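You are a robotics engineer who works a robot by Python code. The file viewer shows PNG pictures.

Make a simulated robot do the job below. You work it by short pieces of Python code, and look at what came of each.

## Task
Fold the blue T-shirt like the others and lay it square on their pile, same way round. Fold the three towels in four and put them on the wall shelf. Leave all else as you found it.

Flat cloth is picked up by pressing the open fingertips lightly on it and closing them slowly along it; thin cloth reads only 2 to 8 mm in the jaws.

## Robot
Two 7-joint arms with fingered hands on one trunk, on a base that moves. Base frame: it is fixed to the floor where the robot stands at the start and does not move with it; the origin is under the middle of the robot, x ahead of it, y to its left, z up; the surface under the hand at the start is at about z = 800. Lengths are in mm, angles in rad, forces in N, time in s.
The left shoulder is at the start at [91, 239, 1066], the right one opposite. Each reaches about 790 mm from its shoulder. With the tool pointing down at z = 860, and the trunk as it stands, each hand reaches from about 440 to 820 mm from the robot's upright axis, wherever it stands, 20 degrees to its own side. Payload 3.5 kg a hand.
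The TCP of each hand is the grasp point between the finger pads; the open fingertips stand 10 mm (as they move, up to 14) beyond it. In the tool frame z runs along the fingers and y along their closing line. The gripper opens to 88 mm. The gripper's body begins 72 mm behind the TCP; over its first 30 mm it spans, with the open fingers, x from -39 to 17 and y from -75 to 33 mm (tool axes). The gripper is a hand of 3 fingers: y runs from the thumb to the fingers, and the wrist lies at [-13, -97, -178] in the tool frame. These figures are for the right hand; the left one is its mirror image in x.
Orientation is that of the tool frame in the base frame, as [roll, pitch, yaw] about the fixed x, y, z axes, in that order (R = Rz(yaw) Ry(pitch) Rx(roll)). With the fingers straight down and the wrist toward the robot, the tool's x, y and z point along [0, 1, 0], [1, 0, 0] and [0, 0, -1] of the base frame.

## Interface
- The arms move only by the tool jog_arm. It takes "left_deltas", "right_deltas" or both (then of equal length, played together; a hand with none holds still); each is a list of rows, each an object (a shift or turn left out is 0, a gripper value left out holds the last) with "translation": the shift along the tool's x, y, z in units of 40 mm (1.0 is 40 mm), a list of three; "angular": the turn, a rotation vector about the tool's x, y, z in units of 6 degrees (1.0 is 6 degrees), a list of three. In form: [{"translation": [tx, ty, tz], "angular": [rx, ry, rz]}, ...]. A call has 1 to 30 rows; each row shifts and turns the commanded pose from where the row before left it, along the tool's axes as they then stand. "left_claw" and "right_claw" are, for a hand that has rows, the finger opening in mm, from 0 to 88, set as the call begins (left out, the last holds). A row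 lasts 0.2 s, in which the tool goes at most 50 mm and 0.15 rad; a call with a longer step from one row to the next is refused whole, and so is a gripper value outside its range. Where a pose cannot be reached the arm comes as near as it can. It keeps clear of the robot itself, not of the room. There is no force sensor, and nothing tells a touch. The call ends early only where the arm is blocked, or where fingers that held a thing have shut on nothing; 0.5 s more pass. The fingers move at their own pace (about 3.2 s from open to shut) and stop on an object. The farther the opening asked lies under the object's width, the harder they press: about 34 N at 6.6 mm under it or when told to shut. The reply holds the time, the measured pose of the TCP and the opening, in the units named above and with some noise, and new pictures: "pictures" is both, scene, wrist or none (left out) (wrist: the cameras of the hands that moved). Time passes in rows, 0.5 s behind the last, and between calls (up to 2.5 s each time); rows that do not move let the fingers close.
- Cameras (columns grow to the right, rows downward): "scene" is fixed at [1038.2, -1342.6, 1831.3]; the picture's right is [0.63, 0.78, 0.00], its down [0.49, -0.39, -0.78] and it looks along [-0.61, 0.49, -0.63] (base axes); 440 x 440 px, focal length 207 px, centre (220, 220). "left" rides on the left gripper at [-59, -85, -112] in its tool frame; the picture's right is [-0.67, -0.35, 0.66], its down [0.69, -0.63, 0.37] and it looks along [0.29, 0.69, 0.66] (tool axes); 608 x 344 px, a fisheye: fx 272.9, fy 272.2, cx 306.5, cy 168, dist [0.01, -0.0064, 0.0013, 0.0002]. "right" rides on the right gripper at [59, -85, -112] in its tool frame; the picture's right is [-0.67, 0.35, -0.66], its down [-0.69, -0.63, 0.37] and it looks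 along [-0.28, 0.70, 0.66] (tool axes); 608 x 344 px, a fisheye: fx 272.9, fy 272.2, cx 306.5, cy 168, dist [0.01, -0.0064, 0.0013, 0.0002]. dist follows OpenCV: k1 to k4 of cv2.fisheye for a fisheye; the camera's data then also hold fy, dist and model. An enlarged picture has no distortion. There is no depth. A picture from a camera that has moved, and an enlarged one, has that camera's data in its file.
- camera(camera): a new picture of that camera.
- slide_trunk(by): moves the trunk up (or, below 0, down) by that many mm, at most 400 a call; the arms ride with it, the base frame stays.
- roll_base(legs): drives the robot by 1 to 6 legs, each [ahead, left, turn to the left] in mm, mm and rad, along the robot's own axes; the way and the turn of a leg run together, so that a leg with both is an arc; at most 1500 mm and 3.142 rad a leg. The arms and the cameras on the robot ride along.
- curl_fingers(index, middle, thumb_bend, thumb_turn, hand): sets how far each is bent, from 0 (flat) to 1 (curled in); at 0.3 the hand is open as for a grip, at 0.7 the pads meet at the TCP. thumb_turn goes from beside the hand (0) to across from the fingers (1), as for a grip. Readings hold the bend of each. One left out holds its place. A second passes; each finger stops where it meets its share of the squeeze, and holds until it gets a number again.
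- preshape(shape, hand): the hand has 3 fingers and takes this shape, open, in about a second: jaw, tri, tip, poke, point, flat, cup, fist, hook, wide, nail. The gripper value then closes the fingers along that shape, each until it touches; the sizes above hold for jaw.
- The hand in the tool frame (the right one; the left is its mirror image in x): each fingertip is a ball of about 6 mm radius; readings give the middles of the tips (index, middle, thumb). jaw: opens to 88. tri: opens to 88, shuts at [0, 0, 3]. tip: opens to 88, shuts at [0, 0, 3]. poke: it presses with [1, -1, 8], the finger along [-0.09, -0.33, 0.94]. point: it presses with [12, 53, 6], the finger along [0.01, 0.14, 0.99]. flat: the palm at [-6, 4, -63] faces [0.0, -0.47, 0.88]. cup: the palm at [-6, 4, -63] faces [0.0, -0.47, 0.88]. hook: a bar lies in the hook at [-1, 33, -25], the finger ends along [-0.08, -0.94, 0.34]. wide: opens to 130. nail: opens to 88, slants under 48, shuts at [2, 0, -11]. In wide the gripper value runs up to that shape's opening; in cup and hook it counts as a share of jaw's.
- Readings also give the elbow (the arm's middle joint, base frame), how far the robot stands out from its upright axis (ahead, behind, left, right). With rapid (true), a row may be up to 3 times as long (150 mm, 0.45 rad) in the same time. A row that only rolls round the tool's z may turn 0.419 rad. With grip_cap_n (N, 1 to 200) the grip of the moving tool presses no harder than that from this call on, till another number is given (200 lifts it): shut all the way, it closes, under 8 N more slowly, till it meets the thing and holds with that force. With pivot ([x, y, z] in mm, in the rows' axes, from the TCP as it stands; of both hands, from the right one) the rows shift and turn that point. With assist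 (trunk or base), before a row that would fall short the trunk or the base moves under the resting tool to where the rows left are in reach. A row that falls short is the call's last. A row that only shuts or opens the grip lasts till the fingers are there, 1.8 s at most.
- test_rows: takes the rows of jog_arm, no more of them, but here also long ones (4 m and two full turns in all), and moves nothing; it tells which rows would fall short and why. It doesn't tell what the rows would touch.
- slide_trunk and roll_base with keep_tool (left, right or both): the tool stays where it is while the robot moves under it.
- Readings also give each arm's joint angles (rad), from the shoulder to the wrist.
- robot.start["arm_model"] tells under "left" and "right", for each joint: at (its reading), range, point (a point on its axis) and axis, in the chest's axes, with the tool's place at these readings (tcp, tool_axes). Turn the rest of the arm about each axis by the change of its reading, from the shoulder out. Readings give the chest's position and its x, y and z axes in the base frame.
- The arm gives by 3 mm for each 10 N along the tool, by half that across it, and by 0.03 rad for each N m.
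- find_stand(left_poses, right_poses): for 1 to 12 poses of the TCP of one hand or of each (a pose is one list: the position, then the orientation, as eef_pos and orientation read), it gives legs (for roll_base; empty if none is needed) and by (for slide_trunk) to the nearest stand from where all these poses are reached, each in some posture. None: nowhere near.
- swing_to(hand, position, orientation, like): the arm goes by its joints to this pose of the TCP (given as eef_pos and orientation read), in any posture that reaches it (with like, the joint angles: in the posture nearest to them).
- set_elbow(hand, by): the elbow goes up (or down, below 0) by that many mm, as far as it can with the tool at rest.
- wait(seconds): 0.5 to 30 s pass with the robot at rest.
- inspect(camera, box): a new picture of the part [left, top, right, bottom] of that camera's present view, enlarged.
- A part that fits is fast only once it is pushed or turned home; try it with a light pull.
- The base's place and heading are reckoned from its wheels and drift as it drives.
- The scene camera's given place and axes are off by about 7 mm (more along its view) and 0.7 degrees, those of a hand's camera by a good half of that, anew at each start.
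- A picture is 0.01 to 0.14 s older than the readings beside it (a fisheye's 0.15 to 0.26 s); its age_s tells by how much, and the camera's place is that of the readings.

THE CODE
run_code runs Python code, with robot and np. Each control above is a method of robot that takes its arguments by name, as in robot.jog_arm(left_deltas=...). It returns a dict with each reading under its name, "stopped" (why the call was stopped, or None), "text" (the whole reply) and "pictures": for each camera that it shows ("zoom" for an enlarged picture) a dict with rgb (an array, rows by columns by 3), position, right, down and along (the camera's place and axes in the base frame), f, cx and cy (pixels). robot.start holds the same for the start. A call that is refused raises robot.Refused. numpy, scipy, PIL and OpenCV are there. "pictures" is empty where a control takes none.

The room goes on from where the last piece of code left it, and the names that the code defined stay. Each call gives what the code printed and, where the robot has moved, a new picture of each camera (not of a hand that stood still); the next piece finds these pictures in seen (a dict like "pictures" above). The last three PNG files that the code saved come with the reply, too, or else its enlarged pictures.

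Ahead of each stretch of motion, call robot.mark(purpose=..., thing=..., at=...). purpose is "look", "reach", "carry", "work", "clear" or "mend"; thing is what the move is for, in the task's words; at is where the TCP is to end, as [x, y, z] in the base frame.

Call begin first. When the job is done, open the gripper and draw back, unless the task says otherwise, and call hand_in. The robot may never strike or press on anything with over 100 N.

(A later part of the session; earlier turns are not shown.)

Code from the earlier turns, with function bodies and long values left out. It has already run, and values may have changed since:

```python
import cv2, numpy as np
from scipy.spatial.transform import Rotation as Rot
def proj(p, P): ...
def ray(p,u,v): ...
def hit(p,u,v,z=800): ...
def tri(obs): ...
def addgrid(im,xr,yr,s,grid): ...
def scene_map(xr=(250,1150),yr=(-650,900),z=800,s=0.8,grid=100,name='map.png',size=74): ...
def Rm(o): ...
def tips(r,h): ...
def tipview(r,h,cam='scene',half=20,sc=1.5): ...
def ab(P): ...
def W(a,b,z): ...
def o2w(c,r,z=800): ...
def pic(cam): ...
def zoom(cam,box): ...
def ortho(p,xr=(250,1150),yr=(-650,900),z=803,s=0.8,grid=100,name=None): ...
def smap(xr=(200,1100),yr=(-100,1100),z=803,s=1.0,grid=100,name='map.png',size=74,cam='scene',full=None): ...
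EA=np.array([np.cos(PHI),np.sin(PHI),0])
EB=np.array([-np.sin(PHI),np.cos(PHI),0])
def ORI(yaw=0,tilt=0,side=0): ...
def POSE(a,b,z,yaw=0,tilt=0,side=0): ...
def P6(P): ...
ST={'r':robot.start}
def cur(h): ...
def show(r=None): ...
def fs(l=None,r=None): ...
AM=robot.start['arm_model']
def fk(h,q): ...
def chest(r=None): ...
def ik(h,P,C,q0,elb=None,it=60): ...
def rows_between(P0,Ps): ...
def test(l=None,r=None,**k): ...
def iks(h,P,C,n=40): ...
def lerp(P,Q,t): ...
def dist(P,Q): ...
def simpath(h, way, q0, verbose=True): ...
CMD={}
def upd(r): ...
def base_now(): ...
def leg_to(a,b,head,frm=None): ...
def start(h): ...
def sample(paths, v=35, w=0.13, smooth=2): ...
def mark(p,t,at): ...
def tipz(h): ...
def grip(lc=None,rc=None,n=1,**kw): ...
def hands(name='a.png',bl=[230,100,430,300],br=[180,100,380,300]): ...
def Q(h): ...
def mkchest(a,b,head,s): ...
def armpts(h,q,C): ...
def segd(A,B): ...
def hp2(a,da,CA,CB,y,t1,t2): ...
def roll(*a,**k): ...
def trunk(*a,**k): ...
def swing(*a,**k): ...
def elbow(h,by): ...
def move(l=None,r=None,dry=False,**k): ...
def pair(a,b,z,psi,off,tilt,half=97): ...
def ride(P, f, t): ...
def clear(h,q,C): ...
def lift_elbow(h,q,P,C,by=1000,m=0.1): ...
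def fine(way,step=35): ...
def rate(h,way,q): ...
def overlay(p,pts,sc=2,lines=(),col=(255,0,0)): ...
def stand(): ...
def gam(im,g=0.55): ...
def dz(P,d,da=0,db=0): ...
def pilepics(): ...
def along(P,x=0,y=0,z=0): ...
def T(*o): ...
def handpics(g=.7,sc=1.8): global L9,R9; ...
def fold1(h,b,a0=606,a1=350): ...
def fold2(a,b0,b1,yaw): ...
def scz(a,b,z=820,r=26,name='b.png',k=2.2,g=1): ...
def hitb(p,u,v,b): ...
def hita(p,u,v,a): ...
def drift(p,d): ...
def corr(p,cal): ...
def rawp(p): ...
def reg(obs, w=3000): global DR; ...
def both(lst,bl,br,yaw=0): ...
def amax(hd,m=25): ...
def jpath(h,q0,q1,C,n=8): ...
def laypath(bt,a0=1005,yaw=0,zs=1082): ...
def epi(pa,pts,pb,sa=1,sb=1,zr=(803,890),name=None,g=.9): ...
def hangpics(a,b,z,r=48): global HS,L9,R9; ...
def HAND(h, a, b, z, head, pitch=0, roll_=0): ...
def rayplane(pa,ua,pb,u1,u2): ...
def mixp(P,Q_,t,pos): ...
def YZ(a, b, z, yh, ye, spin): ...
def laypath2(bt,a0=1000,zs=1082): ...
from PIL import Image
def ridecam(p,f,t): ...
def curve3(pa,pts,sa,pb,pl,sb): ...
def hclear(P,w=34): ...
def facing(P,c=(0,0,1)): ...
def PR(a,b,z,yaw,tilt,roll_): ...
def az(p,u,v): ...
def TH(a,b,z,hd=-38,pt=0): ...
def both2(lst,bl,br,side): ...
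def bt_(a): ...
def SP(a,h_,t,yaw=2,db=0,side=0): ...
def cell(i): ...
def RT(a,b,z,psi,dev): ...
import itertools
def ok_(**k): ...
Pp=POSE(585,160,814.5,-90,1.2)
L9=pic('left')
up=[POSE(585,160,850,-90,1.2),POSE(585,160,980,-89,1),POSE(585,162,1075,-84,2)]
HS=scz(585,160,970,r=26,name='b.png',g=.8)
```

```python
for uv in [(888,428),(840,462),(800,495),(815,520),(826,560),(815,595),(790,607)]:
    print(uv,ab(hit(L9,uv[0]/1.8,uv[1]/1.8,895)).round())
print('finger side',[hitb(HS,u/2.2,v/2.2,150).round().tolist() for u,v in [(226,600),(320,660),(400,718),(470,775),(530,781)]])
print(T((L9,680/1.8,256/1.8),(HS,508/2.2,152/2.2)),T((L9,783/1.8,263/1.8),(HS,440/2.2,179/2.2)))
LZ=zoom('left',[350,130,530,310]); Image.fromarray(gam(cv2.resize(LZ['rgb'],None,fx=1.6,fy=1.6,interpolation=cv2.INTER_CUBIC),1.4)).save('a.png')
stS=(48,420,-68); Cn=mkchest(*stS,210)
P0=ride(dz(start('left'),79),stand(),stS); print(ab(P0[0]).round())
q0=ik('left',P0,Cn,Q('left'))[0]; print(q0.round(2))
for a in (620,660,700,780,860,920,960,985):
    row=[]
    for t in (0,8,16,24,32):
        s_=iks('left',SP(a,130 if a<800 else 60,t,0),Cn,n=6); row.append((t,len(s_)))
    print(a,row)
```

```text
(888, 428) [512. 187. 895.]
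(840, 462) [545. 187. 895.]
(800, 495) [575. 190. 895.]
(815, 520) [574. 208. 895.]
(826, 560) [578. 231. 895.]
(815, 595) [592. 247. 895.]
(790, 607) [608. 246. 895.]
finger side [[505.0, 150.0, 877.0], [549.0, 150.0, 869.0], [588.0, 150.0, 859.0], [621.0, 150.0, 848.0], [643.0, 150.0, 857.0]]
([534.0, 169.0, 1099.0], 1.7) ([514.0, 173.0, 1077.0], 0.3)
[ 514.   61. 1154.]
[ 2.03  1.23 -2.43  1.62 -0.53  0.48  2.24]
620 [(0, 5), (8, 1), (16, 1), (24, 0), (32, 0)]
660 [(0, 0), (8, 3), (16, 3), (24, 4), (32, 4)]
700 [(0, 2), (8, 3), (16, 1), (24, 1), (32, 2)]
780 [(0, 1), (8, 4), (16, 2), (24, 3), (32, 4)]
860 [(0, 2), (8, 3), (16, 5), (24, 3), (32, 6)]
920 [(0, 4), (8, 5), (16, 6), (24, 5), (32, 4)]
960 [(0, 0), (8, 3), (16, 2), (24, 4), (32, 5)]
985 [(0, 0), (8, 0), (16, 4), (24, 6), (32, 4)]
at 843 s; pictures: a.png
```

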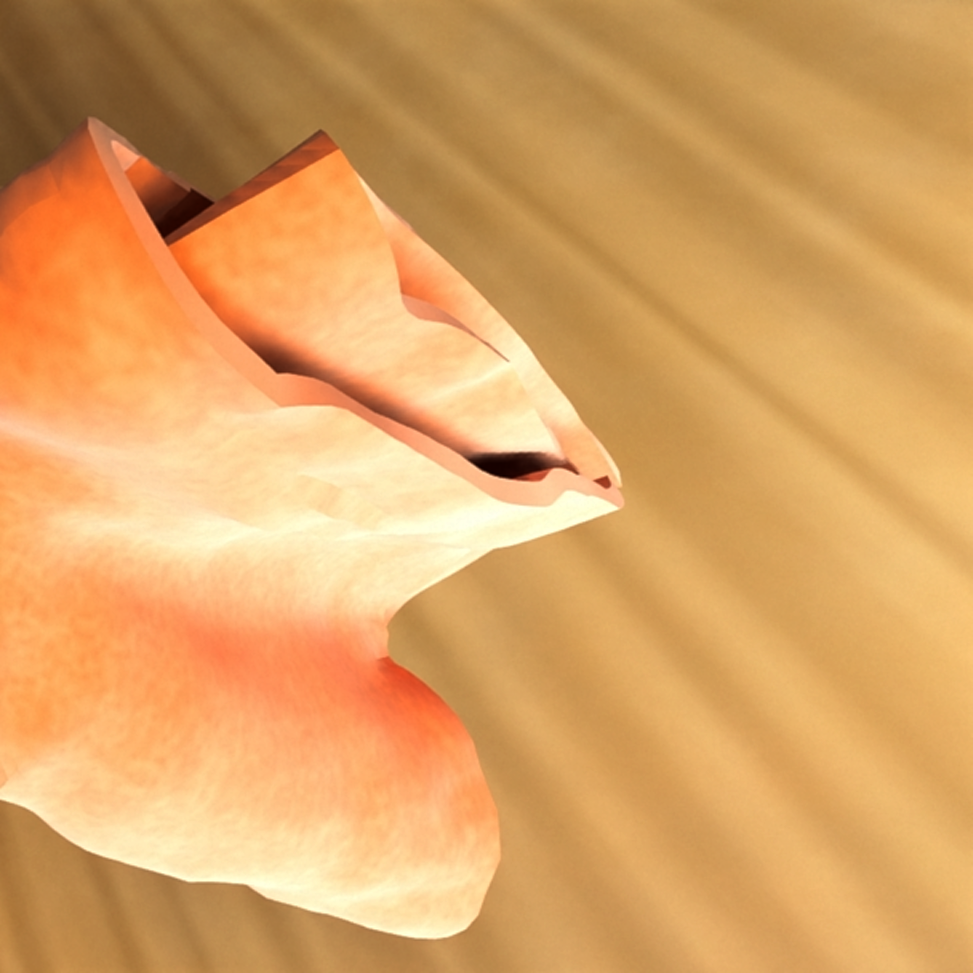

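```python
def land(t0): return [SP(720,132,t0,-12),SP(790,116,t0,-8),SP(860,92,max(t0,10),-3),SP(915,66,max(t0,14),0),SP(962,42,max(t0,20),2)]
res=[]
for t1,t2,t3,y1,y2 in itertools.product((2,15,30,45),(2,15,30),(2,12,22),(-95,-75,-55),(-55,-35)):
    v=[POSE(555,220,1200,y1,t1),POSE(610,450,1222,y2,t2),POSE(655,622,1218,-15,t3)]
    way=[(P0,Cn)]+[(P,Cn) for P in v+land(t3)]
    s_=simpath('left',way,q0,False)
    res.append((round(max(x[3] for x in s_),1),t1+t2+t3,(t1,t2,t3,y1,y2),round(min(x[2] for x in s_),2),s_[3][0].round(2),s_[-1][0].round(2)))
res.sort(key=lambda x:(x[0]>2,x[1],-x[3]))
for r_ in res[:14]: print(r_)
print(sum(r_[0]<=2 for r_ in res),len(res))
```

```text
(np.float64(124.1), 6, (2, 2, 2, -95, -55), np.float64(0.03), array([ 2.02,  2.54, -1.72,  1.74, -2.45,  1.92,  2.97]), array([ 0.07,  1.88, -1.28,  0.85, -0.2 ,  0.12,  2.84]))
(np.float64(124.1), 6, (2, 2, 2, -95, -35), np.float64(0.03), array([ 2.02,  2.54, -1.72,  1.74, -2.45,  1.92,  2.97]), array([ 0.07,  1.88, -1.28,  0.85, -0.2 ,  0.12,  2.84]))
(np.float64(124.1), 6, (2, 2, 2, -75, -55), np.float64(0.03), array([ 2.02,  2.54, -1.72,  1.74, -2.45,  1.92,  2.97]), array([ 0.07,  1.88, -1.28,  0.85, -0.2 ,  0.12,  2.84]))
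(np.float64(124.1), 6, (2, 2, 2, -75, -35), np.float64(0.03), array([ 2.02,  2.54, -1.72,  1.74, -2.45,  1.92,  2.97]), array([ 0.07,  1.88, -1.28,  0.85, -0.2 ,  0.12,  2.84]))
(np.float64(124.1), 6, (2, 2, 2, -55, -55), np.float64(0.03), array([ 2.02,  2.54, -1.72,  1.74, -2.45,  1.92,  2.97]), array([ 0.07,  1.88, -1.28,  0.85, -0.2 ,  0.12,  2.84]))
(np.float64(124.1), 6, (2, 2, 2, -55, -35), np.float64(0.03), array([ 2.02,  2.54, -1.72,  1.74, -2.45,  1.92,  2.97]), array([ 0.07,  1.88, -1.28,  0.85, -0.2 ,  0.12,  2.84]))
(np.float64(157.2), 16, (2, 2, 12, -95, -55), np.float64(0.03), array([ 2.25,  2.54, -1.76,  1.87, -2.75,  2.08,  2.97]), array([-0.16,  1.88, -1.03,  0.84, -0.35,  0.13,  2.97]))
(np.float64(157.2), 16, (2, 2, 12, -95, -35), np.float64(0.03), array([ 2.25,  2.54, -1.76,  1.87, -2.75,  2.08,  2.97]), array([-0.16,  1.88, -1.03,  0.84, -0.35,  0.13,  2.97]))
(np.float64(157.2), 16, (2, 2, 12, -75, -55), np.float64(0.03), array([ 2.25,  2.54, -1.76,  1.87, -2.75,  2.08,  2.97]), array([-0.16,  1.88, -1.03,  0.84, -0.35,  0.13,  2.97]))
(np.float64(157.2), 16, (2, 2, 12, -75, -35), np.float64(0.03), array([ 2.25,  2.54, -1.76,  1.87, -2.75,  2.08,  2.97]), array([-0.16,  1.88, -1.03,  0.84, -0.35,  0.13,  2.97]))
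(np.float64(157.2), 16, (2, 2, 12, -55, -55), np.float64(0.03), array([ 2.25,  2.54, -1.76,  1.87, -2.75,  2.08,  2.97]), array([-0.16,  1.88, -1.03,  0.84, -0.35,  0.13,  2.97]))
(np.float64(157.2), 16, (2, 2, 12, -55, -35), np.float64(0.03), array([ 2.25,  2.54, -1.76,  1.87, -2.75,  2.08,  2.97]), array([-0.16,  1.88, -1.03,  0.84, -0.35,  0.13,  2.97]))
(np.float64(122.5), 19, (2, 15, 2, -95, -55), np.float64(0.03), array([-1.12,  2.54, -1.53,  1.89,  1.2 ,  1.84,  0.68]), array([ 0.07,  1.88, -1.28,  0.85, -0.2 ,  0.12,  2.84]))
(np.float64(124.1), 19, (2, 15, 2, -95, -35), np.float64(0.03), array([ 2.02,  2.54, -1.72,  1.74, -2.45,  1.92,  2.97]), array([ 0.07,  1.88, -1.28,  0.85, -0.2 ,  0.12,  2.84]))
0 216
at 843 s; pictures: none, as the robot has not moved
```

```python
for nm,(P_,C_,q_) in dict(now=(start('left'),chest(),Q('left')),P0=(P0,Cn,q0)).items():
    for by in (-60,-120,-200,-400):
        q=lift_elbow('left',q_,P_,C_,by=by,m=.05); print(nm,by,q.round(2),ab(armpts('left',q,C_)[1]).round())
print('old path'); simpath('left',[(P0,Cn)]+[(P,Cn) for P in [POSE(550,130,1190,-88,52),POSE(700,400,1340,-49,48),POSE(885,636,1350,-1,50)]],q0)
print('landing branch'); qL=np.array([-0.16,1.3,1.6,1.2,1.3,-2.0,0.1])
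s_=simpath('left',[(P,Cn) for P in (land(10)[::-1]+[POSE(655,622,1218,-15,10),POSE(610,450,1222,-40,12),POSE(560,220,1200,-75,12),P0])],ik('left',land(10)[-1],Cn,qL,it=150)[0])
```

```text
now -60 [ 1.83  1.5  -1.94  1.79 -1.26  0.64  2.71] [ 492.  521. 1340.]
now -120 [ 1.28  1.5  -1.22  1.79 -1.59  0.91  2.76] [ 501.  539. 1279.]
now -200 [ 0.84  1.32 -0.58  1.77 -1.93  1.26  2.69] [ 504.  537. 1201.]
now -400 [ 0.67  0.99 -0.14  1.76 -2.37  1.72  2.46] [ 491.  500. 1113.]
P0 -60 [ 1.63  1.38 -1.8   1.63 -1.23  0.72  2.62] [ 553.  433. 1402.]
P0 -120 [ 1.21  1.36 -1.21  1.63 -1.59  0.98  2.68] [ 567.  442. 1343.]
P0 -200 [ 0.84  1.17 -0.59  1.61 -2.01  1.36  2.59] [ 564.  435. 1261.]
P0 -400 [ 0.68  0.81 -0.09  1.6  -2.57  1.88  2.28] [ 523.  395. 1174.]
old path
  left [ 514.   61. 1154.] q [ 2.03  1.23 -2.43  1.62 -0.53  0.48  2.24] elb [ 519.  405. 1466.] margin 0.14 err 0.2
  left [ 550.  130. 1190.] q [ 0.04  1.67 -0.4   2.07 -1.1  -0.41  2.83] elb [ 557.  601. 1319.] margin 0.16 err 0.4
  left [ 700.  400. 1340.] q [-1.12  1.1   1.36  2.14  1.32 -0.56  0.61] elb [ 428.  780. 1287.] margin 0.03 err 0.5
  left [ 885.  636. 1350.] q [-0.91  1.13  1.35  1.59  0.76 -0.87  0.92] elb [ 454.  756. 1258.] margin 0.04 err 0.0
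landing branch
  left [ 962.  639. 1124.] q [ 0.04  1.09  1.25  0.85  0.63 -1.1   0.16] elb [ 536.  599. 1185.] margin 0.82 err 0.2
  left [ 915.  637. 1148.] q [ 0.02  1.03  1.34  1.13  0.74 -1.5   0.29] elb [ 526.  602. 1167.] margin 0.97 err 0.1
  left [ 860.  634. 1174.] q [ 0.03  0.97  1.43  1.39  0.89 -1.89  0.4 ] elb [ 519.  598. 1151.] margin 0.97 err 0.0
  left [ 790.  631. 1198.] q [ 0.07  0.88  1.54  1.71  1.15 -2.33  0.54] elb [ 509.  584. 1129.] margin 0.53 err 0.0
  left [ 720.  628. 1214.] q [-0.01  0.82  1.61  1.97  1.72 -2.83  0.99] elb [ 492.  602. 1114.] margin 0.03 err 0.4
  left [ 655.  622. 1218.] q [-0.35  0.74  1.66  2.2   2.06 -2.76  1.24] elb [ 436.  681. 1107.] margin 0.03 err 0.1
  left [ 610.  450. 1222.] q [-0.21  0.8   1.27  2.41  2.13 -2.61  1.33] elb [ 469.  640. 1109.] margin 0.10 err 0.0
  left [ 560.  220. 1200.] q [ 0.39  0.57  0.62  2.21  1.88 -2.61  1.02] elb [ 477.  442. 1089.] margin 0.10 err 0.0
  left [ 514.   61. 1154.] q [ 0.78  0.26  0.47  1.61  1.63 -2.64  0.44] elb [ 416.  304. 1126.] margin 0.20 err 0.1
at 843 s; pictures: none, as the robot has not moved
```

```python
mark('carry','orange towel',SP(962,42,20,2))
trunk(75)
roll(stS); show()
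L0_=start('left')
res=[]
for t1 in (22,30,38,45,52):
  for (a1,b1,z1) in [(550,130,1190),(540,100,1150),(560,170,1160)]:
    for y1 in (-100,-88,-70):
        v=[POSE(a1,b1,z1,y1,t1),POSE(620,400,1225,-48,min(t1,30)),POSE(660,622,1220,-15,22)]+land(20)
        o=ok_(l=v,v=30,w=.11)
        if o is True: res.append((t1,(a1,b1,z1),y1))
print(res)
```

```text
left tcp [ 515.8   65.5 1149.7] zdir [-0.01 -0.04 -1.  ] ydir [-0.29 -0.96  0.04] w 0.0 elbow [ 523.  402. 1481.] q [2.19, 1.27, -2.56, 1.73, -0.42, 0.4, 2.17]
right tcp [ 95.8 -80.1 971.2] zdir [ 0.23 -0.54 -0.81] ydir [ 0.32 -0.75  0.58] w 42.3 elbow [-158.  307.  999.] q [-0.03, -0.0, -0.27, 1.93, -0.2, -0.77, 0.58]
base [ 45. 422.] -68.0 chest [  39.  444. 1300.] bow 1.1 trunk [-375.0, 80.0] t 847.1 stopped None
[(22, (550, 130, 1190), -88), (22, (540, 100, 1150), -100), (22, (540, 100, 1150), -88), (22, (560, 170, 1160), -88), (22, (560, 170, 1160), -70), (30, (550, 130, 1190), -100), (30, (550, 130, 1190), -88), (30, (540, 100, 1150), -100), (30, (540, 100, 1150), -88), (30, (560, 170, 1160), -100), (30, (560, 170, 1160), -88), (30, (560, 170, 1160), -70), (38, (550, 130, 1190), -100), (38, (550, 130, 1190), -88), (38, (540, 100, 1150), -100), (38, (540, 100, 1150), -88), (38, (560, 170, 1160), -100), (38, (560, 170, 1160), -88), (38, (560, 170, 1160), -70), (45, (550, 130, 1190), -100), (45, (550, 130, 1190), -88), (45, (540, 100, 1150), -100), (45, (540, 100, 1150), -88), (45, (560, 170, 1160), -100), (45, (560, 170, 1160), -88), (45, (560, 170, 1160), -70), (52, (550, 130, 1190), -100), (52, (550, 130, 1190), -88), (52, (540, 100, 1150), -100), (52, (540, 100, 1150), -88), (52, (560, 170, 1160), -100), (52, (560, 170, 1160), -88), (52, (560, 170, 1160), -70)]
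at 850 s; pictures: scene, right, left
```

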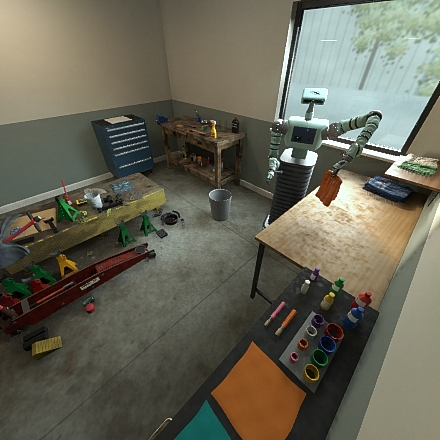

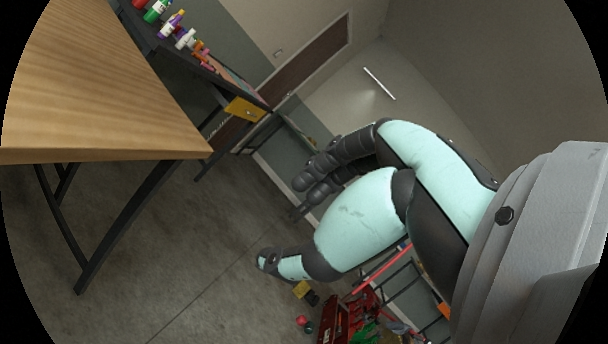

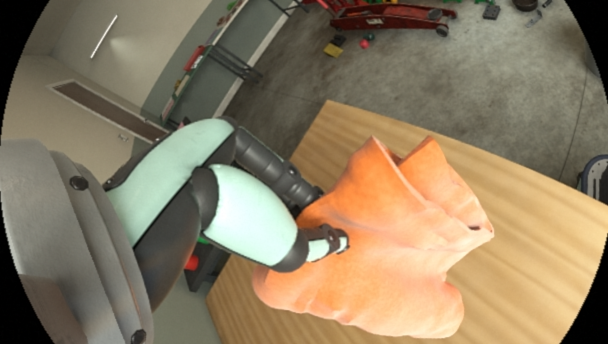

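```python
v=[POSE(550,130,1190,-92,28),POSE(615,400,1225,-48,26),POSE(645,615,1222,-15,22)]
print(ok_(l=v,v=[16,28,24],w=.1))
move(v,v=[16,28,24],w=.1,hold=2); show()
HS=scz(700,630,1130,r=30,name='b.png',g=.8)
L9=pic('left'); Image.fromarray(gam(cv2.resize(L9['rgb'],None,fx=2,fy=2,interpolation=cv2.INTER_CUBIC),.9)).save('c.png')
```

```text
True
left tcp [ 644.3  614.6 1223.1] zdir [ 0.36 -0.1  -0.93] ydir [ 0.9  -0.24  0.37] w 0.0 elbow [ 324.  756. 1141.] q [-0.77, 0.5, 1.64, 2.35, -2.56, 1.72, 2.85]
right tcp [ 94.9 -79.6 971.5] zdir [ 0.23 -0.54 -0.81] ydir [ 0.32 -0.75  0.58] w 42.3 elbow [-159.  306. 1000.] q [-0.02, 0.0, -0.27, 1.92, -0.2, -0.77, 0.59]
base [ 44. 422.] -68.0 chest [  37.  446. 1301.] bow 1.0 trunk [-375.0, 80.0] t 857.7 stopped None
at 859 s; pictures: scene, left, b.png, c.png
```

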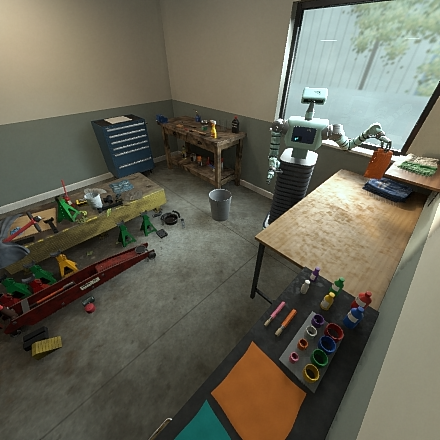

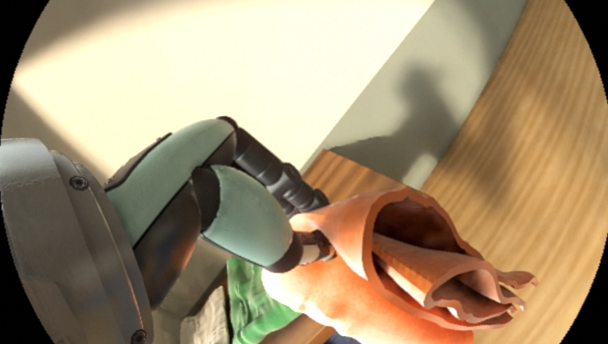

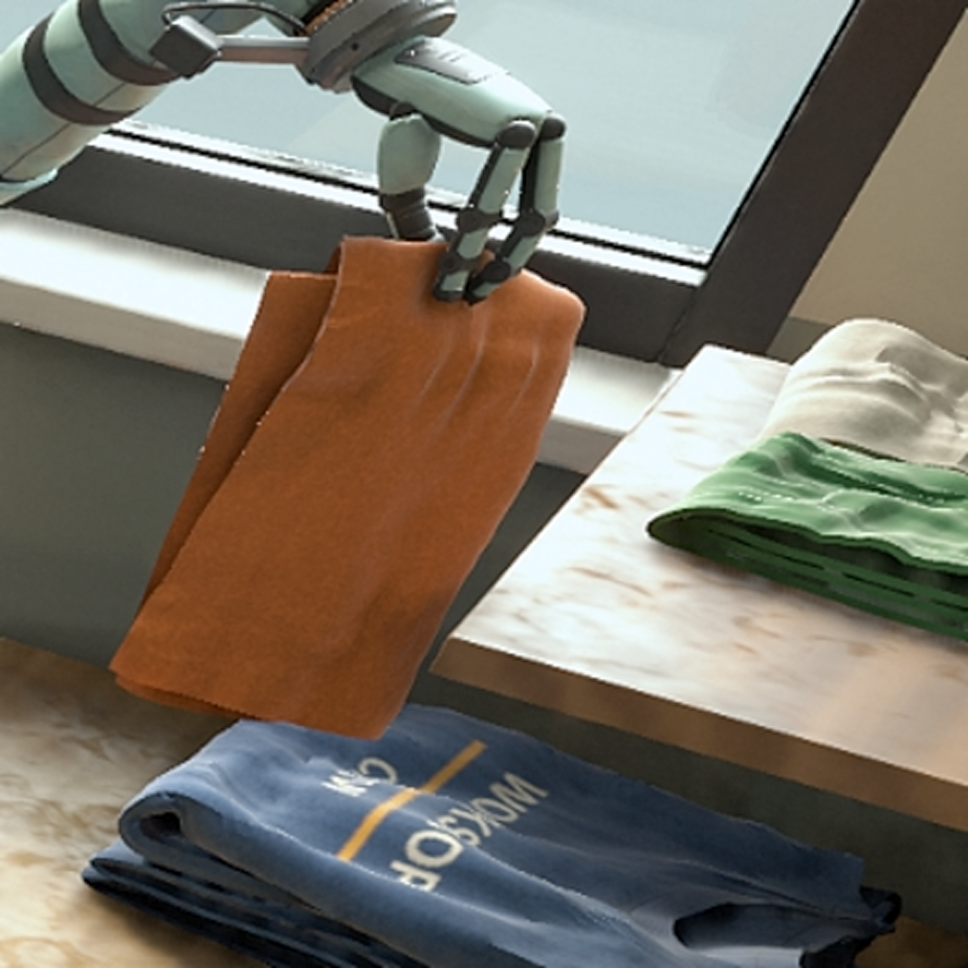

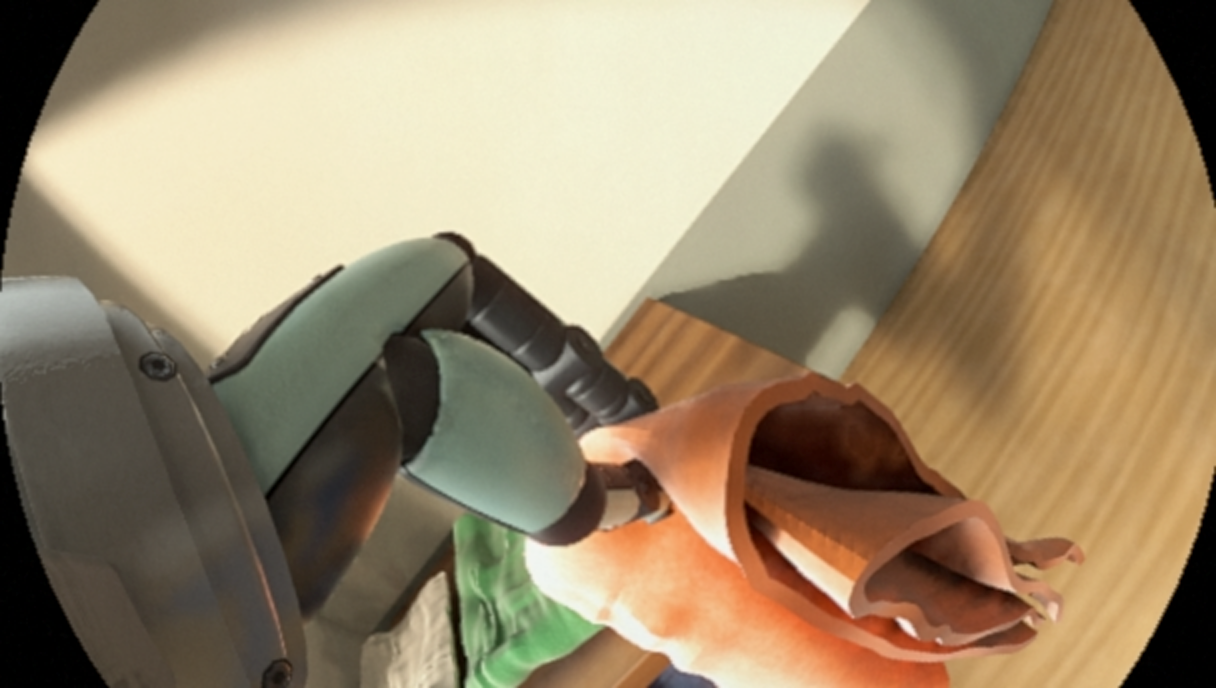

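```python
print(ST['r']['left_fingertips'])
HS=scz(690,630,1130,r=28,name='b.png',g=.75)
L9=pic('left'); LZ=zoom('left',[330,130,560,344]); Image.fromarray(gam(cv2.resize(LZ['rgb'],None,fx=1.7,fy=1.7,interpolation=cv2.INTER_CUBIC),1)).save('a.png')
Image.fromarray(gam(cv2.resize(L9['rgb'],None,fx=2,fy=2,interpolation=cv2.INTER_CUBIC),.9)).save('c.png')
print((proj(HS,tips(ST['r'],'left'))*2.2).round().tolist())
for y in (-15,0,15,30):
    print(y,ok_(l=[SP(690,136,20,y),SP(720,132,20,y),SP(790,116,20,y),SP(860,92,20,y),SP(915,66,20,y),SP(962,42,22,y)],v=20,w=.1))
```

```text
[[-5.2, -1.9, 1.4], [10.5, 2.1, 5.4], [6.9, -13.7, 1.6]]
[[462.0, 272.0], [492.0, 275.0], [449.0, 270.0]]
-15 True
0 ('9.0', '0.052')
15 ('7.0', '0.087')
30 ('5.0', '0.087')
at 862 s; pictures: scene, b.png, a.png, c.png
```

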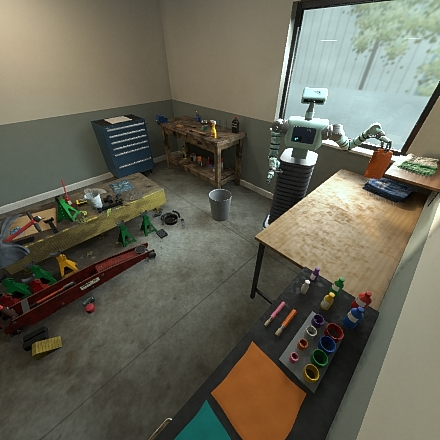

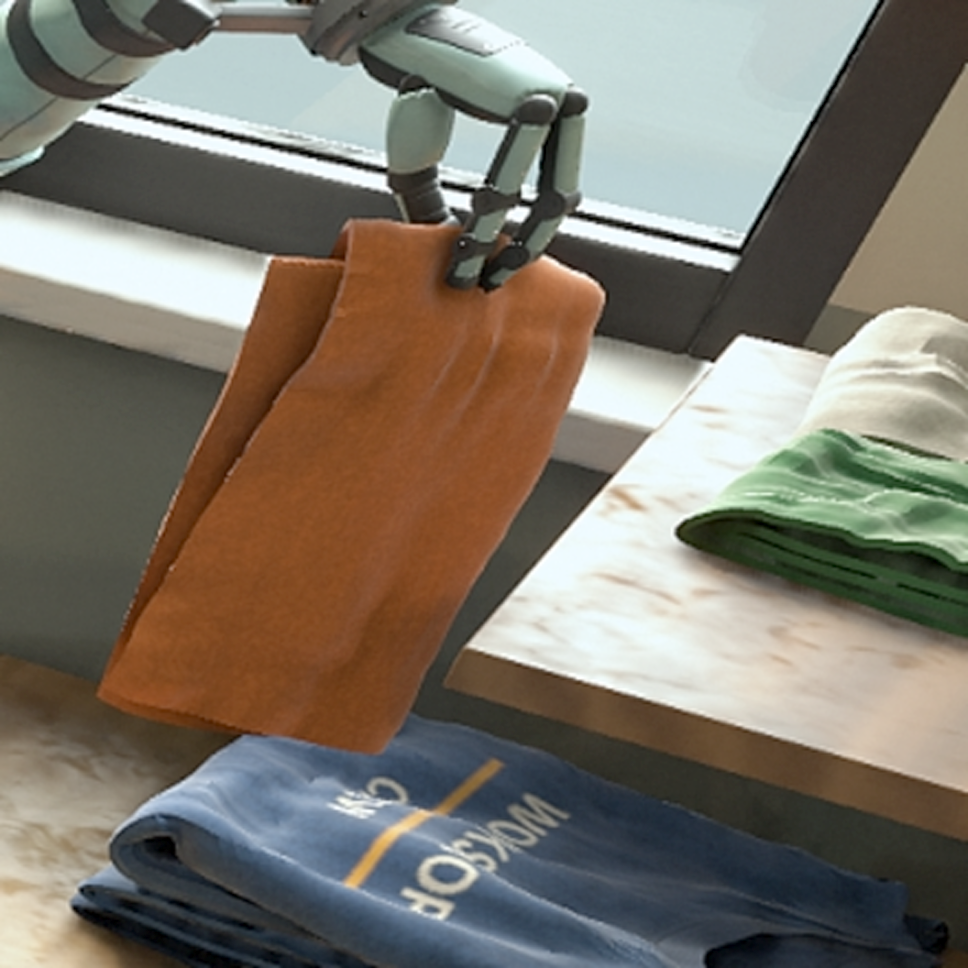

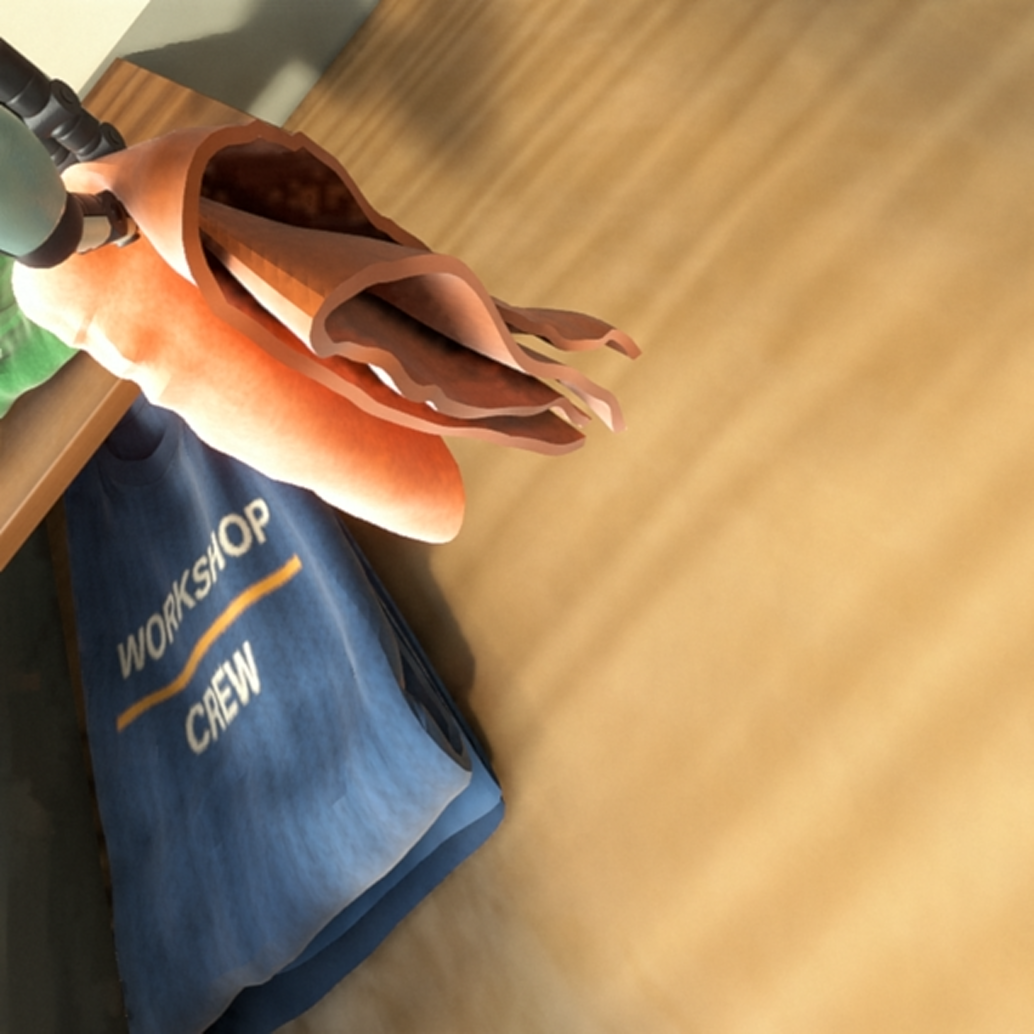

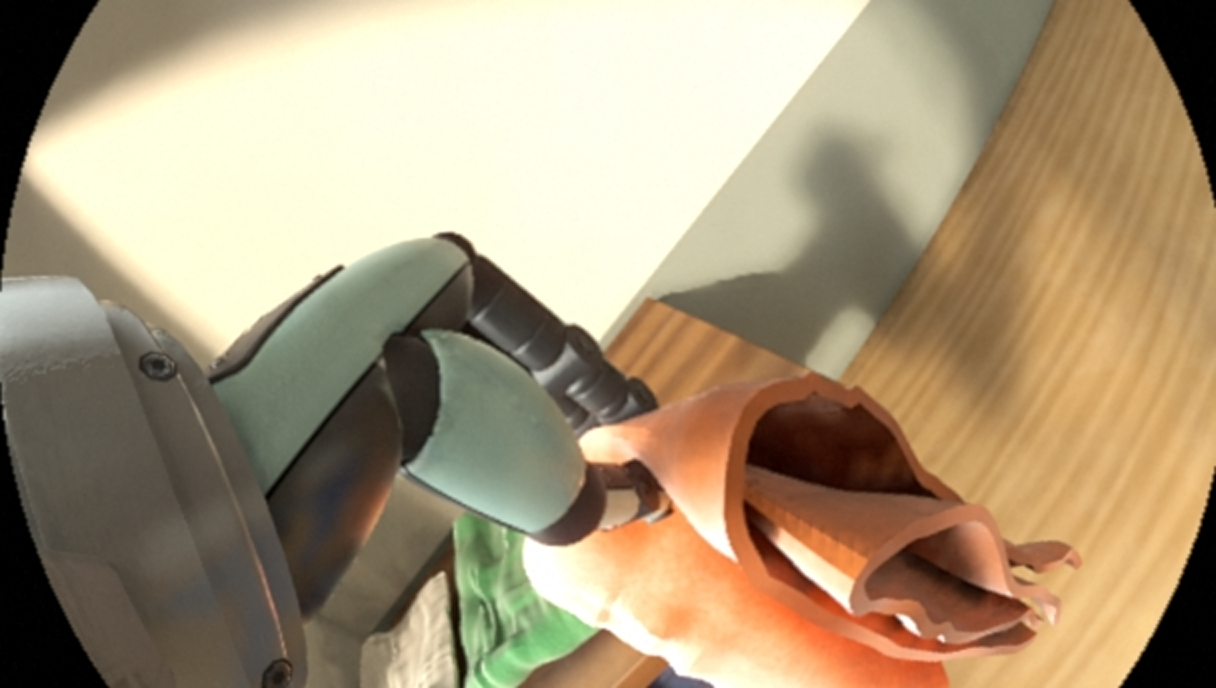

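```python
print({k:v for k,v in ST['r'].items() if 'allow' in k or 'bend' in k or 'curl' in k})
print('L4 corner',T((LZ,638/1.7,352/1.7),(HS,100/2.2,695/2.2)))
print('outer ear',T((LZ,215/1.7,135/1.7),(HS,348/2.2,222/2.2)),'inner ear',T((LZ,335/1.7,295/1.7),(HS,270/2.2,260/2.2)))
print('fold ear',T((LZ,18/1.7,270/1.7),(HS,603/2.2,295/2.2)))
print('fold foot f',[hitb(HS,385/2.2,750/2.2,b).round().tolist() for b in (620,650,680)],'t',ab(hit(LZ,450/1.7,535/1.7,1045)).round(),'L1',ab(hit(LZ,582/1.7,442/1.7,1050)).round())
print('shelf',[ab(hit(LZ,u/1.7,v/1.7,1082)).round().tolist() for u,v in [(120,58),(250,118),(120,385),(3,535)]])
print('green',[ab(hit(LZ,u/1.7,v/1.7,1088)).round().tolist() for u,v in [(75,352),(5,410)]],[ab(hit(L9,u/2,v/2,1092)).round().tolist() for u,v in [(600,630),(545,660),(500,686),(470,660),(456,525)]])
C=chest(); lo,hi=np.array(AM['left']['range']).T
for a,h_ in [(660,140),(720,132),(790,116),(860,92),(915,66),(960,45)]:
    out=[]
    for y in (-15,0,15,30):
        S_=[s for s in iks('left',SP(a,h_,20,y),C,n=24) if s[0][5]>0]
        out.append((y,[ (round(float(s[0][6]),1),int(s[1][2])) for s in S_ if s[0][6]>0][:3]))
    print(a,out)
```

```text
{'left_bend': [0.71, 0.7, 0.64, 1.0], 'right_bend': [0.51, 0.5, 0.51, 1.0], "left joints allow a turn about the tool's z of": [2.618, -0.175]}
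L4 corner ([597.0, 542.0, 1017.0], 1.1)
outer ear ([595.0, 584.0, 1237.0], 0.9) inner ear ([571.0, 594.0, 1210.0], 0.9)
fold ear ([685.0, 681.0, 1205.0], 0.7)
fold foot f [[705.0, 620.0, 1003.0], [701.0, 650.0, 991.0], [697.0, 680.0, 979.0]] t [ 592.  641. 1045.] L1 [ 582.  584. 1050.]
shelf [[1065.0, 556.0, 1082.0], [783.0, 545.0, 1082.0], [716.0, 730.0, 1082.0], [711.0, 847.0, 1082.0]]
green [[759.0, 752.0, 1088.0], [777.0, 829.0, 1088.0]] [[753.0, 748.0, 1092.0], [770.0, 801.0, 1092.0], [784.0, 853.0, 1092.0], [839.0, 890.0, 1092.0], [1069.0, 907.0, 1092.0]]
660 [(-15, [(2.6, 1116), (2.6, 1113), (0.3, 1555)]), (0, [(0.6, 1217), (0.6, 1217), (2.0, 1077)]), (15, [(1.0, 1402), (1.4, 1100)]), (30, [(1.4, 1411), (1.8, 1147), (1.1, 1494)])]
720 [(-15, [(0.5, 1566), (0.5, 1269), (0.5, 1544)]), (0, [(0.5, 1570)]), (15, [(2.0, 1091), (1.1, 1425), (1.2, 1368)]), (30, [(0.6, 1553), (1.7, 1336), (2.9, 1125)])]
790 [(-15, [(2.9, 1201), (0.7, 1523), (2.5, 1130)]), (0, [(0.9, 1461), (0.8, 1511)]), (15, [(1.4, 1350), (2.2, 1106), (1.5, 1346)]), (30, [(2.3, 1137), (1.5, 1454)])]
860 [(-15, [(1.5, 1189), (2.9, 1399), (1.1, 1307)]), (0, [(2.0, 1149), (1.7, 1200), (2.3, 1120)]), (15, [(0.3, 1492), (0.3, 1502), (0.4, 1491)]), (30, [(2.1, 1334), (3.0, 1119), (2.9, 1116)])]
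915 [(-15, [(1.8, 1184), (2.1, 1378), (1.1, 1380)]), (0, [(1.6, 1299), (0.9, 1441), (2.2, 1153)]), (15, [(1.1, 1436), (2.5, 1152), (1.3, 1425)]), (30, [(1.0, 1424), (2.1, 1398), (2.8, 1161)])]
960 [(-15, [(2.2, 1219), (1.6, 1342), (1.8, 1237)]), (0, [(2.3, 1193), (1.6, 1327), (2.0, 1234)]), (15, [(2.9, 1173), (2.0, 1321), (2.4, 1220)]), (30, [(3.0, 1203), (3.0, 1203), (3.0, 1345)])]
at 862 s; pictures: none, as the robot has not moved
```

```python
Pc=start('left'); qc=Q('left')
for by in (-30,-60,-100,40,100):
    q=lift_elbow('left',qc,Pc,C,by=by,m=.02); print(by,q.round(2),ab(armpts('left',q,C)[1]).round())
pts_=[(685,138),(720,132),(790,116),(860,92),(915,66),(960,45)]
for ys in [(-15,-15,-10,0,10,20),(-15,-12,-5,8,20,28),(-12,-8,3,15,25,28),(-15,-15,-15,-5,10,28),(-10,0,15,25,28,28)]:
    for t in (5,12,20,30,42):
        w_=[SP(a,h_,max(t,min(22,(a-800)*.14)),y) for (a,h_),y in zip(pts_,ys)]
        s_=simpath('left',[(Pc,C)]+[(P,C) for P in w_],qc,False)
        print(ys,t,ok_(l=w_,v=18,w=.1),round(max(x[3] for x in s_),1),s_[-1][0].round(2))
```

```text
-30 [-0.59  0.52  1.68  2.35 -2.74  1.95  2.66] [ 354.  726. 1108.]
-60 [-0.51  0.53  1.71  2.34 -2.83  2.06  2.55] [ 368.  708. 1097.]
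-100 [-0.51  0.53  1.71  2.34 -2.83  2.06  2.55] [ 368.  708. 1097.]
40 [-0.86  0.51  1.59  2.35 -2.51  1.6   2.96] [ 312.  775. 1159.]
100 [-0.86  0.51  1.59  2.35 -2.51  1.6   2.96] [ 312.  775. 1159.]
(-15, -15, -10, 0, 10, 20) 5 ('4.0', '0.017') 51.2 [ 0.32  1.46  0.81  0.06 -2.83  0.67  2.97]
(-15, -15, -10, 0, 10, 20) 12 ('8.0', '0.035') 51.2 [ 0.32  1.46  0.81  0.06 -2.83  0.67  2.97]
(-15, -15, -10, 0, 10, 20) 20 ('8.0', '0.035') 51.2 [ 0.32  1.46  0.81  0.06 -2.83  0.67  2.97]
(-15, -15, -10, 0, 10, 20) 30 ('5.0', '0.017') 68.0 [ 0.29  1.42  0.96  0.06 -2.83  0.44  2.97]
(-15, -15, -10, 0, 10, 20) 42 ('17.0', '0.052') 65.8 [-0.04  0.94  1.29  0.86 -2.83  0.39  2.97]
(-15, -12, -5, 8, 20, 28) 5 ('17.0', '0.07') 67.7 [ 0.28  1.48  0.86  0.06 -2.83  0.7   2.97]
(-15, -12, -5, 8, 20, 28) 12 ('9.0', '0.035') 67.7 [ 0.28  1.48  0.86  0.06 -2.83  0.7   2.97]
(-15, -12, -5, 8, 20, 28) 20 ('8.0', '0.035') 72.7 [ 0.28  1.48  0.86  0.06 -2.83  0.7   2.97]
(-15, -12, -5, 8, 20, 28) 30 ('18.0', '0.052') 94.7 [ 0.24  1.42  1.03  0.06 -2.83  0.44  2.97]
(-15, -12, -5, 8, 20, 28) 42 ('14.0', '0.052') 83.1 [ 1.22  1.05  2.4   1.12 -2.81  0.33  0.89]
(-12, -8, 3, 15, 25, 28) 5 ('9.0', '0.035') 76.8 [ 0.28  1.48  0.86  0.06 -2.83  0.7   2.97]
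(-12, -8, 3, 15, 25, 28) 12 ('9.0', '0.035') 76.8 [ 0.28  1.48  0.86  0.06 -2.83  0.7   2.97]
(-12, -8, 3, 15, 25, 28) 20 ('9.0', '0.035') 88.0 [ 0.28  1.48  0.86  0.06 -2.83  0.7   2.97]
(-12, -8, 3, 15, 25, 28) 30 ('18.0', '0.052') 99.3 [ 0.24  1.42  1.03  0.06 -2.83  0.44  2.97]
(-12, -8, 3, 15, 25, 28) 42 ('13.0', '0.035') 92.1 [ 1.22  1.05  2.4   1.12 -2.81  0.33  0.89]
(-15, -15, -15, -5, 10, 28) 5 ('16.0', '0.087') 67.7 [ 0.28  1.48  0.86  0.06 -2.83  0.7   2.97]
(-15, -15, -15, -5, 10, 28) 12 ('4.0', '0.035') 67.7 [ 0.28  1.48  0.86  0.06 -2.83  0.7   2.97]
(-15, -15, -15, -5, 10, 28) 20 ('6.0', '0.035') 67.7 [ 0.28  1.48  0.86  0.06 -2.83  0.7   2.97]
(-15, -15, -15, -5, 10, 28) 30 ('14.0', '0.07') 84.8 [ 0.24  1.42  1.03  0.06 -2.83  0.44  2.97]
(-15, -15, -15, -5, 10, 28) 42 ('17.0', '0.087') 75.0 [ 1.22  1.05  2.4   1.12 -2.81  0.33  0.89]
(-10, 0, 15, 25, 28, 28) 5 ('3.0', '0.017') 88.8 [ 0.28  1.48  0.86  0.06 -2.83  0.7   2.97]
(-10, 0, 15, 25, 28, 28) 12 ('12.0', '0.052') 88.8 [ 0.28  1.48  0.86  0.06 -2.83  0.7   2.97]
(-10, 0, 15, 25, 28, 28) 20 ('18.0', '0.087') 103.5 [ 0.28  1.48  0.86  0.06 -2.83  0.7   2.97]
(-10, 0, 15, 25, 28, 28) 30 ('6.0', '0.035') 105.5 [ 0.24  1.42  1.03  0.06 -2.83  0.44  2.97]
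(-10, 0, 15, 25, 28, 28) 42 ('18.0', '0.087') 99.7 [ 1.22  1.05  2.4   1.12 -2.81  0.33  0.89]
at 862 s; pictures: scene
```

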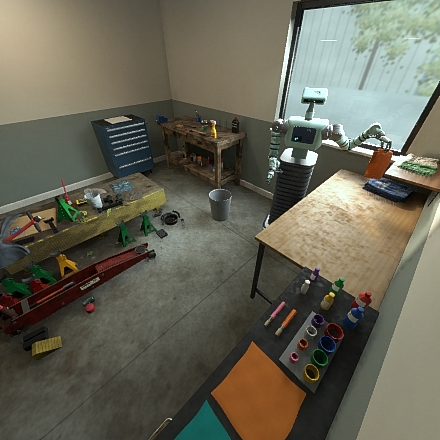

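```python
def ROLLA(a,h_,t,y,ph,db=0):
    P=SP(a,h_,t,y,db); ax=np.cos(np.radians(y))*EA+np.sin(np.radians(y))*EB
    return (P[0],Rot.from_rotvec(ax*np.radians(ph)).as_matrix()@P[1])
for ph in (-25,-15,0,15,25):
    out=[]
    for yend in (0,10,20,28):
        fr=[0,.05,.25,.55,.8,1]
        w_=[ROLLA(a,h_,22,-15+(yend+15)*f,ph*min(1,f*1.25)) for (a,h_),f in zip(pts_,fr)]
        out.append((yend,ok_(l=w_,v=18,w=.1)))
    print(ph,ab(ROLLA(960,45,22,20,ph)[1][:,0]).round(2),out)
```

```text
-25 [-0.31  0.85 -0.42] [(0, True), (10, True), (20, ('8.0', '0.035')), (28, ('14.0', '0.052'))]
-15 [-0.33  0.91 -0.26] [(0, True), (10, ('17.0', '0.035')), (20, ('9.0', '0.035')), (28, ('4.0', '0.017'))]
0 [-0.34  0.94  0.  ] [(0, True), (10, ('8.0', '0.035')), (20, ('9.0', '0.035')), (28, ('15.0', '0.052'))]
15 [-0.33  0.91  0.26] [(0, ('17.0', '0.035')), (10, ('15.0', '0.035')), (20, ('9.0', '0.035')), (28, ('8.0', '0.035'))]
25 [-0.31  0.85  0.42] [(0, ('17.0', '0.052')), (10, ('9.0', '0.035')), (20, ('18.0', '0.07')), (28, ('13.0', '0.052'))]
at 862 s; pictures: scene
```

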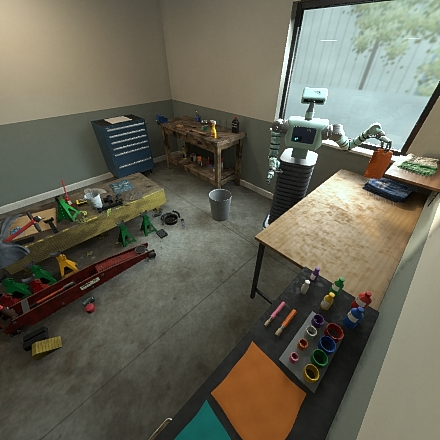

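```python
ld=[SP(690,138,21,-15,4),SP(735,131,21,-14,5),SP(795,117,21,-11,5),SP(850,99,22,-7,5),SP(905,83,22,-3,5),SP(950,70,23,1,5)]
print(ok_(l=ld,v=14,w=.1))
mark('carry','orange towel',ld[-1])
move(ld[:3],v=[14,12,14],w=.1); show(); print(ST['r']['left_fingertips'])
HS=scz(760,630,1130,r=22,name='b.png',g=.75)
L9=pic('left'); Image.fromarray(gam(cv2.resize(L9['rgb'],None,fx=2,fy=2,interpolation=cv2.INTER_CUBIC),.9)).save('c.png')
```

```text
True
left tcp [ 794.   634.8 1200.6] zdir [ 0.36 -0.07 -0.93] ydir [ 0.91 -0.18  0.36] w 0.0 elbow [ 420.  723. 1157.] q [-0.6, 0.79, 1.44, 1.8, -2.7, 1.52, 2.8]
right tcp [ 94.5 -79.9 971.5] zdir [ 0.23 -0.54 -0.81] ydir [ 0.32 -0.75  0.58] w 42.3 elbow [-159.  306. 1000.] q [-0.02, 0.0, -0.27, 1.92, -0.2, -0.77, 0.59]
base [ 44. 422.] -68.0 chest [  38.  446. 1301.] bow 1.0 trunk [-375.0, 80.0] t 865.1 stopped None
[[-5.2, -1.9, 1.4], [9.6, 2.8, 4.7], [6.9, -13.7, 1.6]]
at 866 s; pictures: scene, left, b.png, c.png
```

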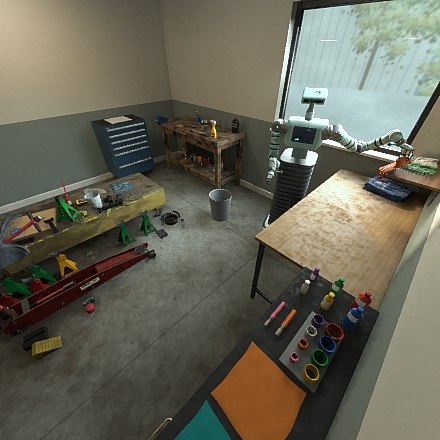

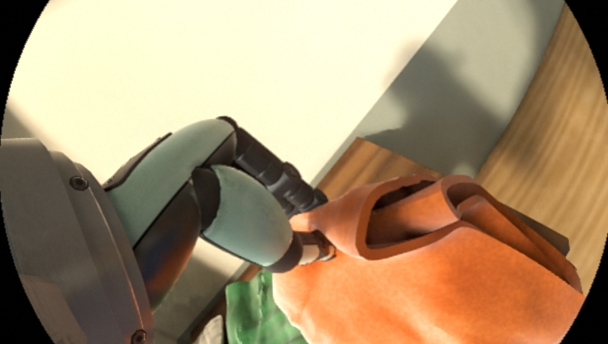

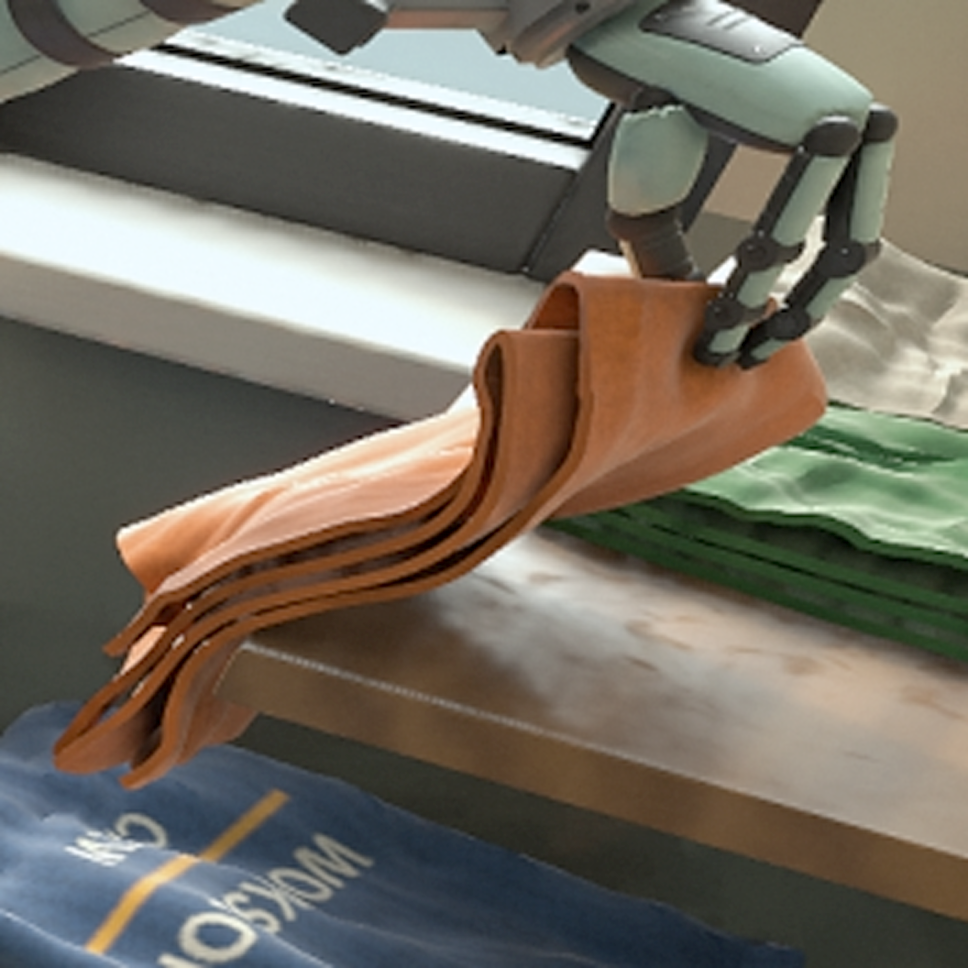

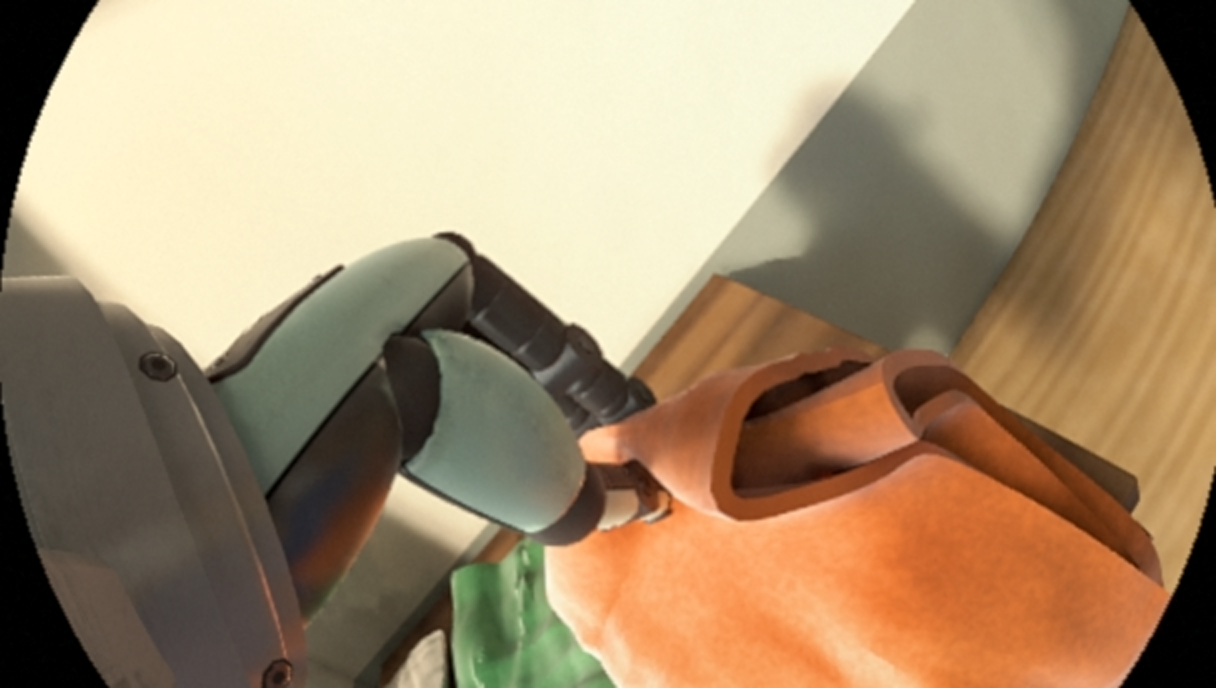

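```python
print('shelf corner',ab(hit(L9,1138/2,478/2,1082)).round(),'towel edge',ab(hit(L9,1145/2,535/2,1090)).round())
move(ld[3:],v=[14,14,12],w=.1); show(); print(ST['r']['left_fingertips'])
HS=scz(890,650,1110,r=22,name='b.png',g=.75)
L9=pic('left'); Image.fromarray(gam(cv2.resize(L9['rgb'],None,fx=2,fy=2,interpolation=cv2.INTER_CUBIC),.9)).save('c.png')
```

```text
shelf corner [ 723.  539. 1082.] towel edge [ 707.  555. 1090.]
left tcp [ 949.2  642.9 1154.3] zdir [ 0.39  0.01 -0.92] ydir [0.92 0.02 0.39] w 0.0 elbow [ 517.  639. 1188.] q [-0.22, 1.09, 1.21, 1.05, -2.87, 1.1, 2.88]
right tcp [ 95.  -80.3 971.2] zdir [ 0.23 -0.54 -0.81] ydir [ 0.32 -0.75  0.58] w 42.3 elbow [-160.  306.  999.] q [-0.02, 0.0, -0.27, 1.93, -0.2, -0.77, 0.59]
base [ 44. 422.] -68.0 chest [  39.  445. 1300.] bow 1.1 trunk [-375.0, 80.0] t 869.6 stopped None
[[-5.2, -1.9, 1.4], [9.6, 2.8, 4.7], [8.4, -14.6, 1.5]]
at 870 s; pictures: scene, left, b.png, c.png
```

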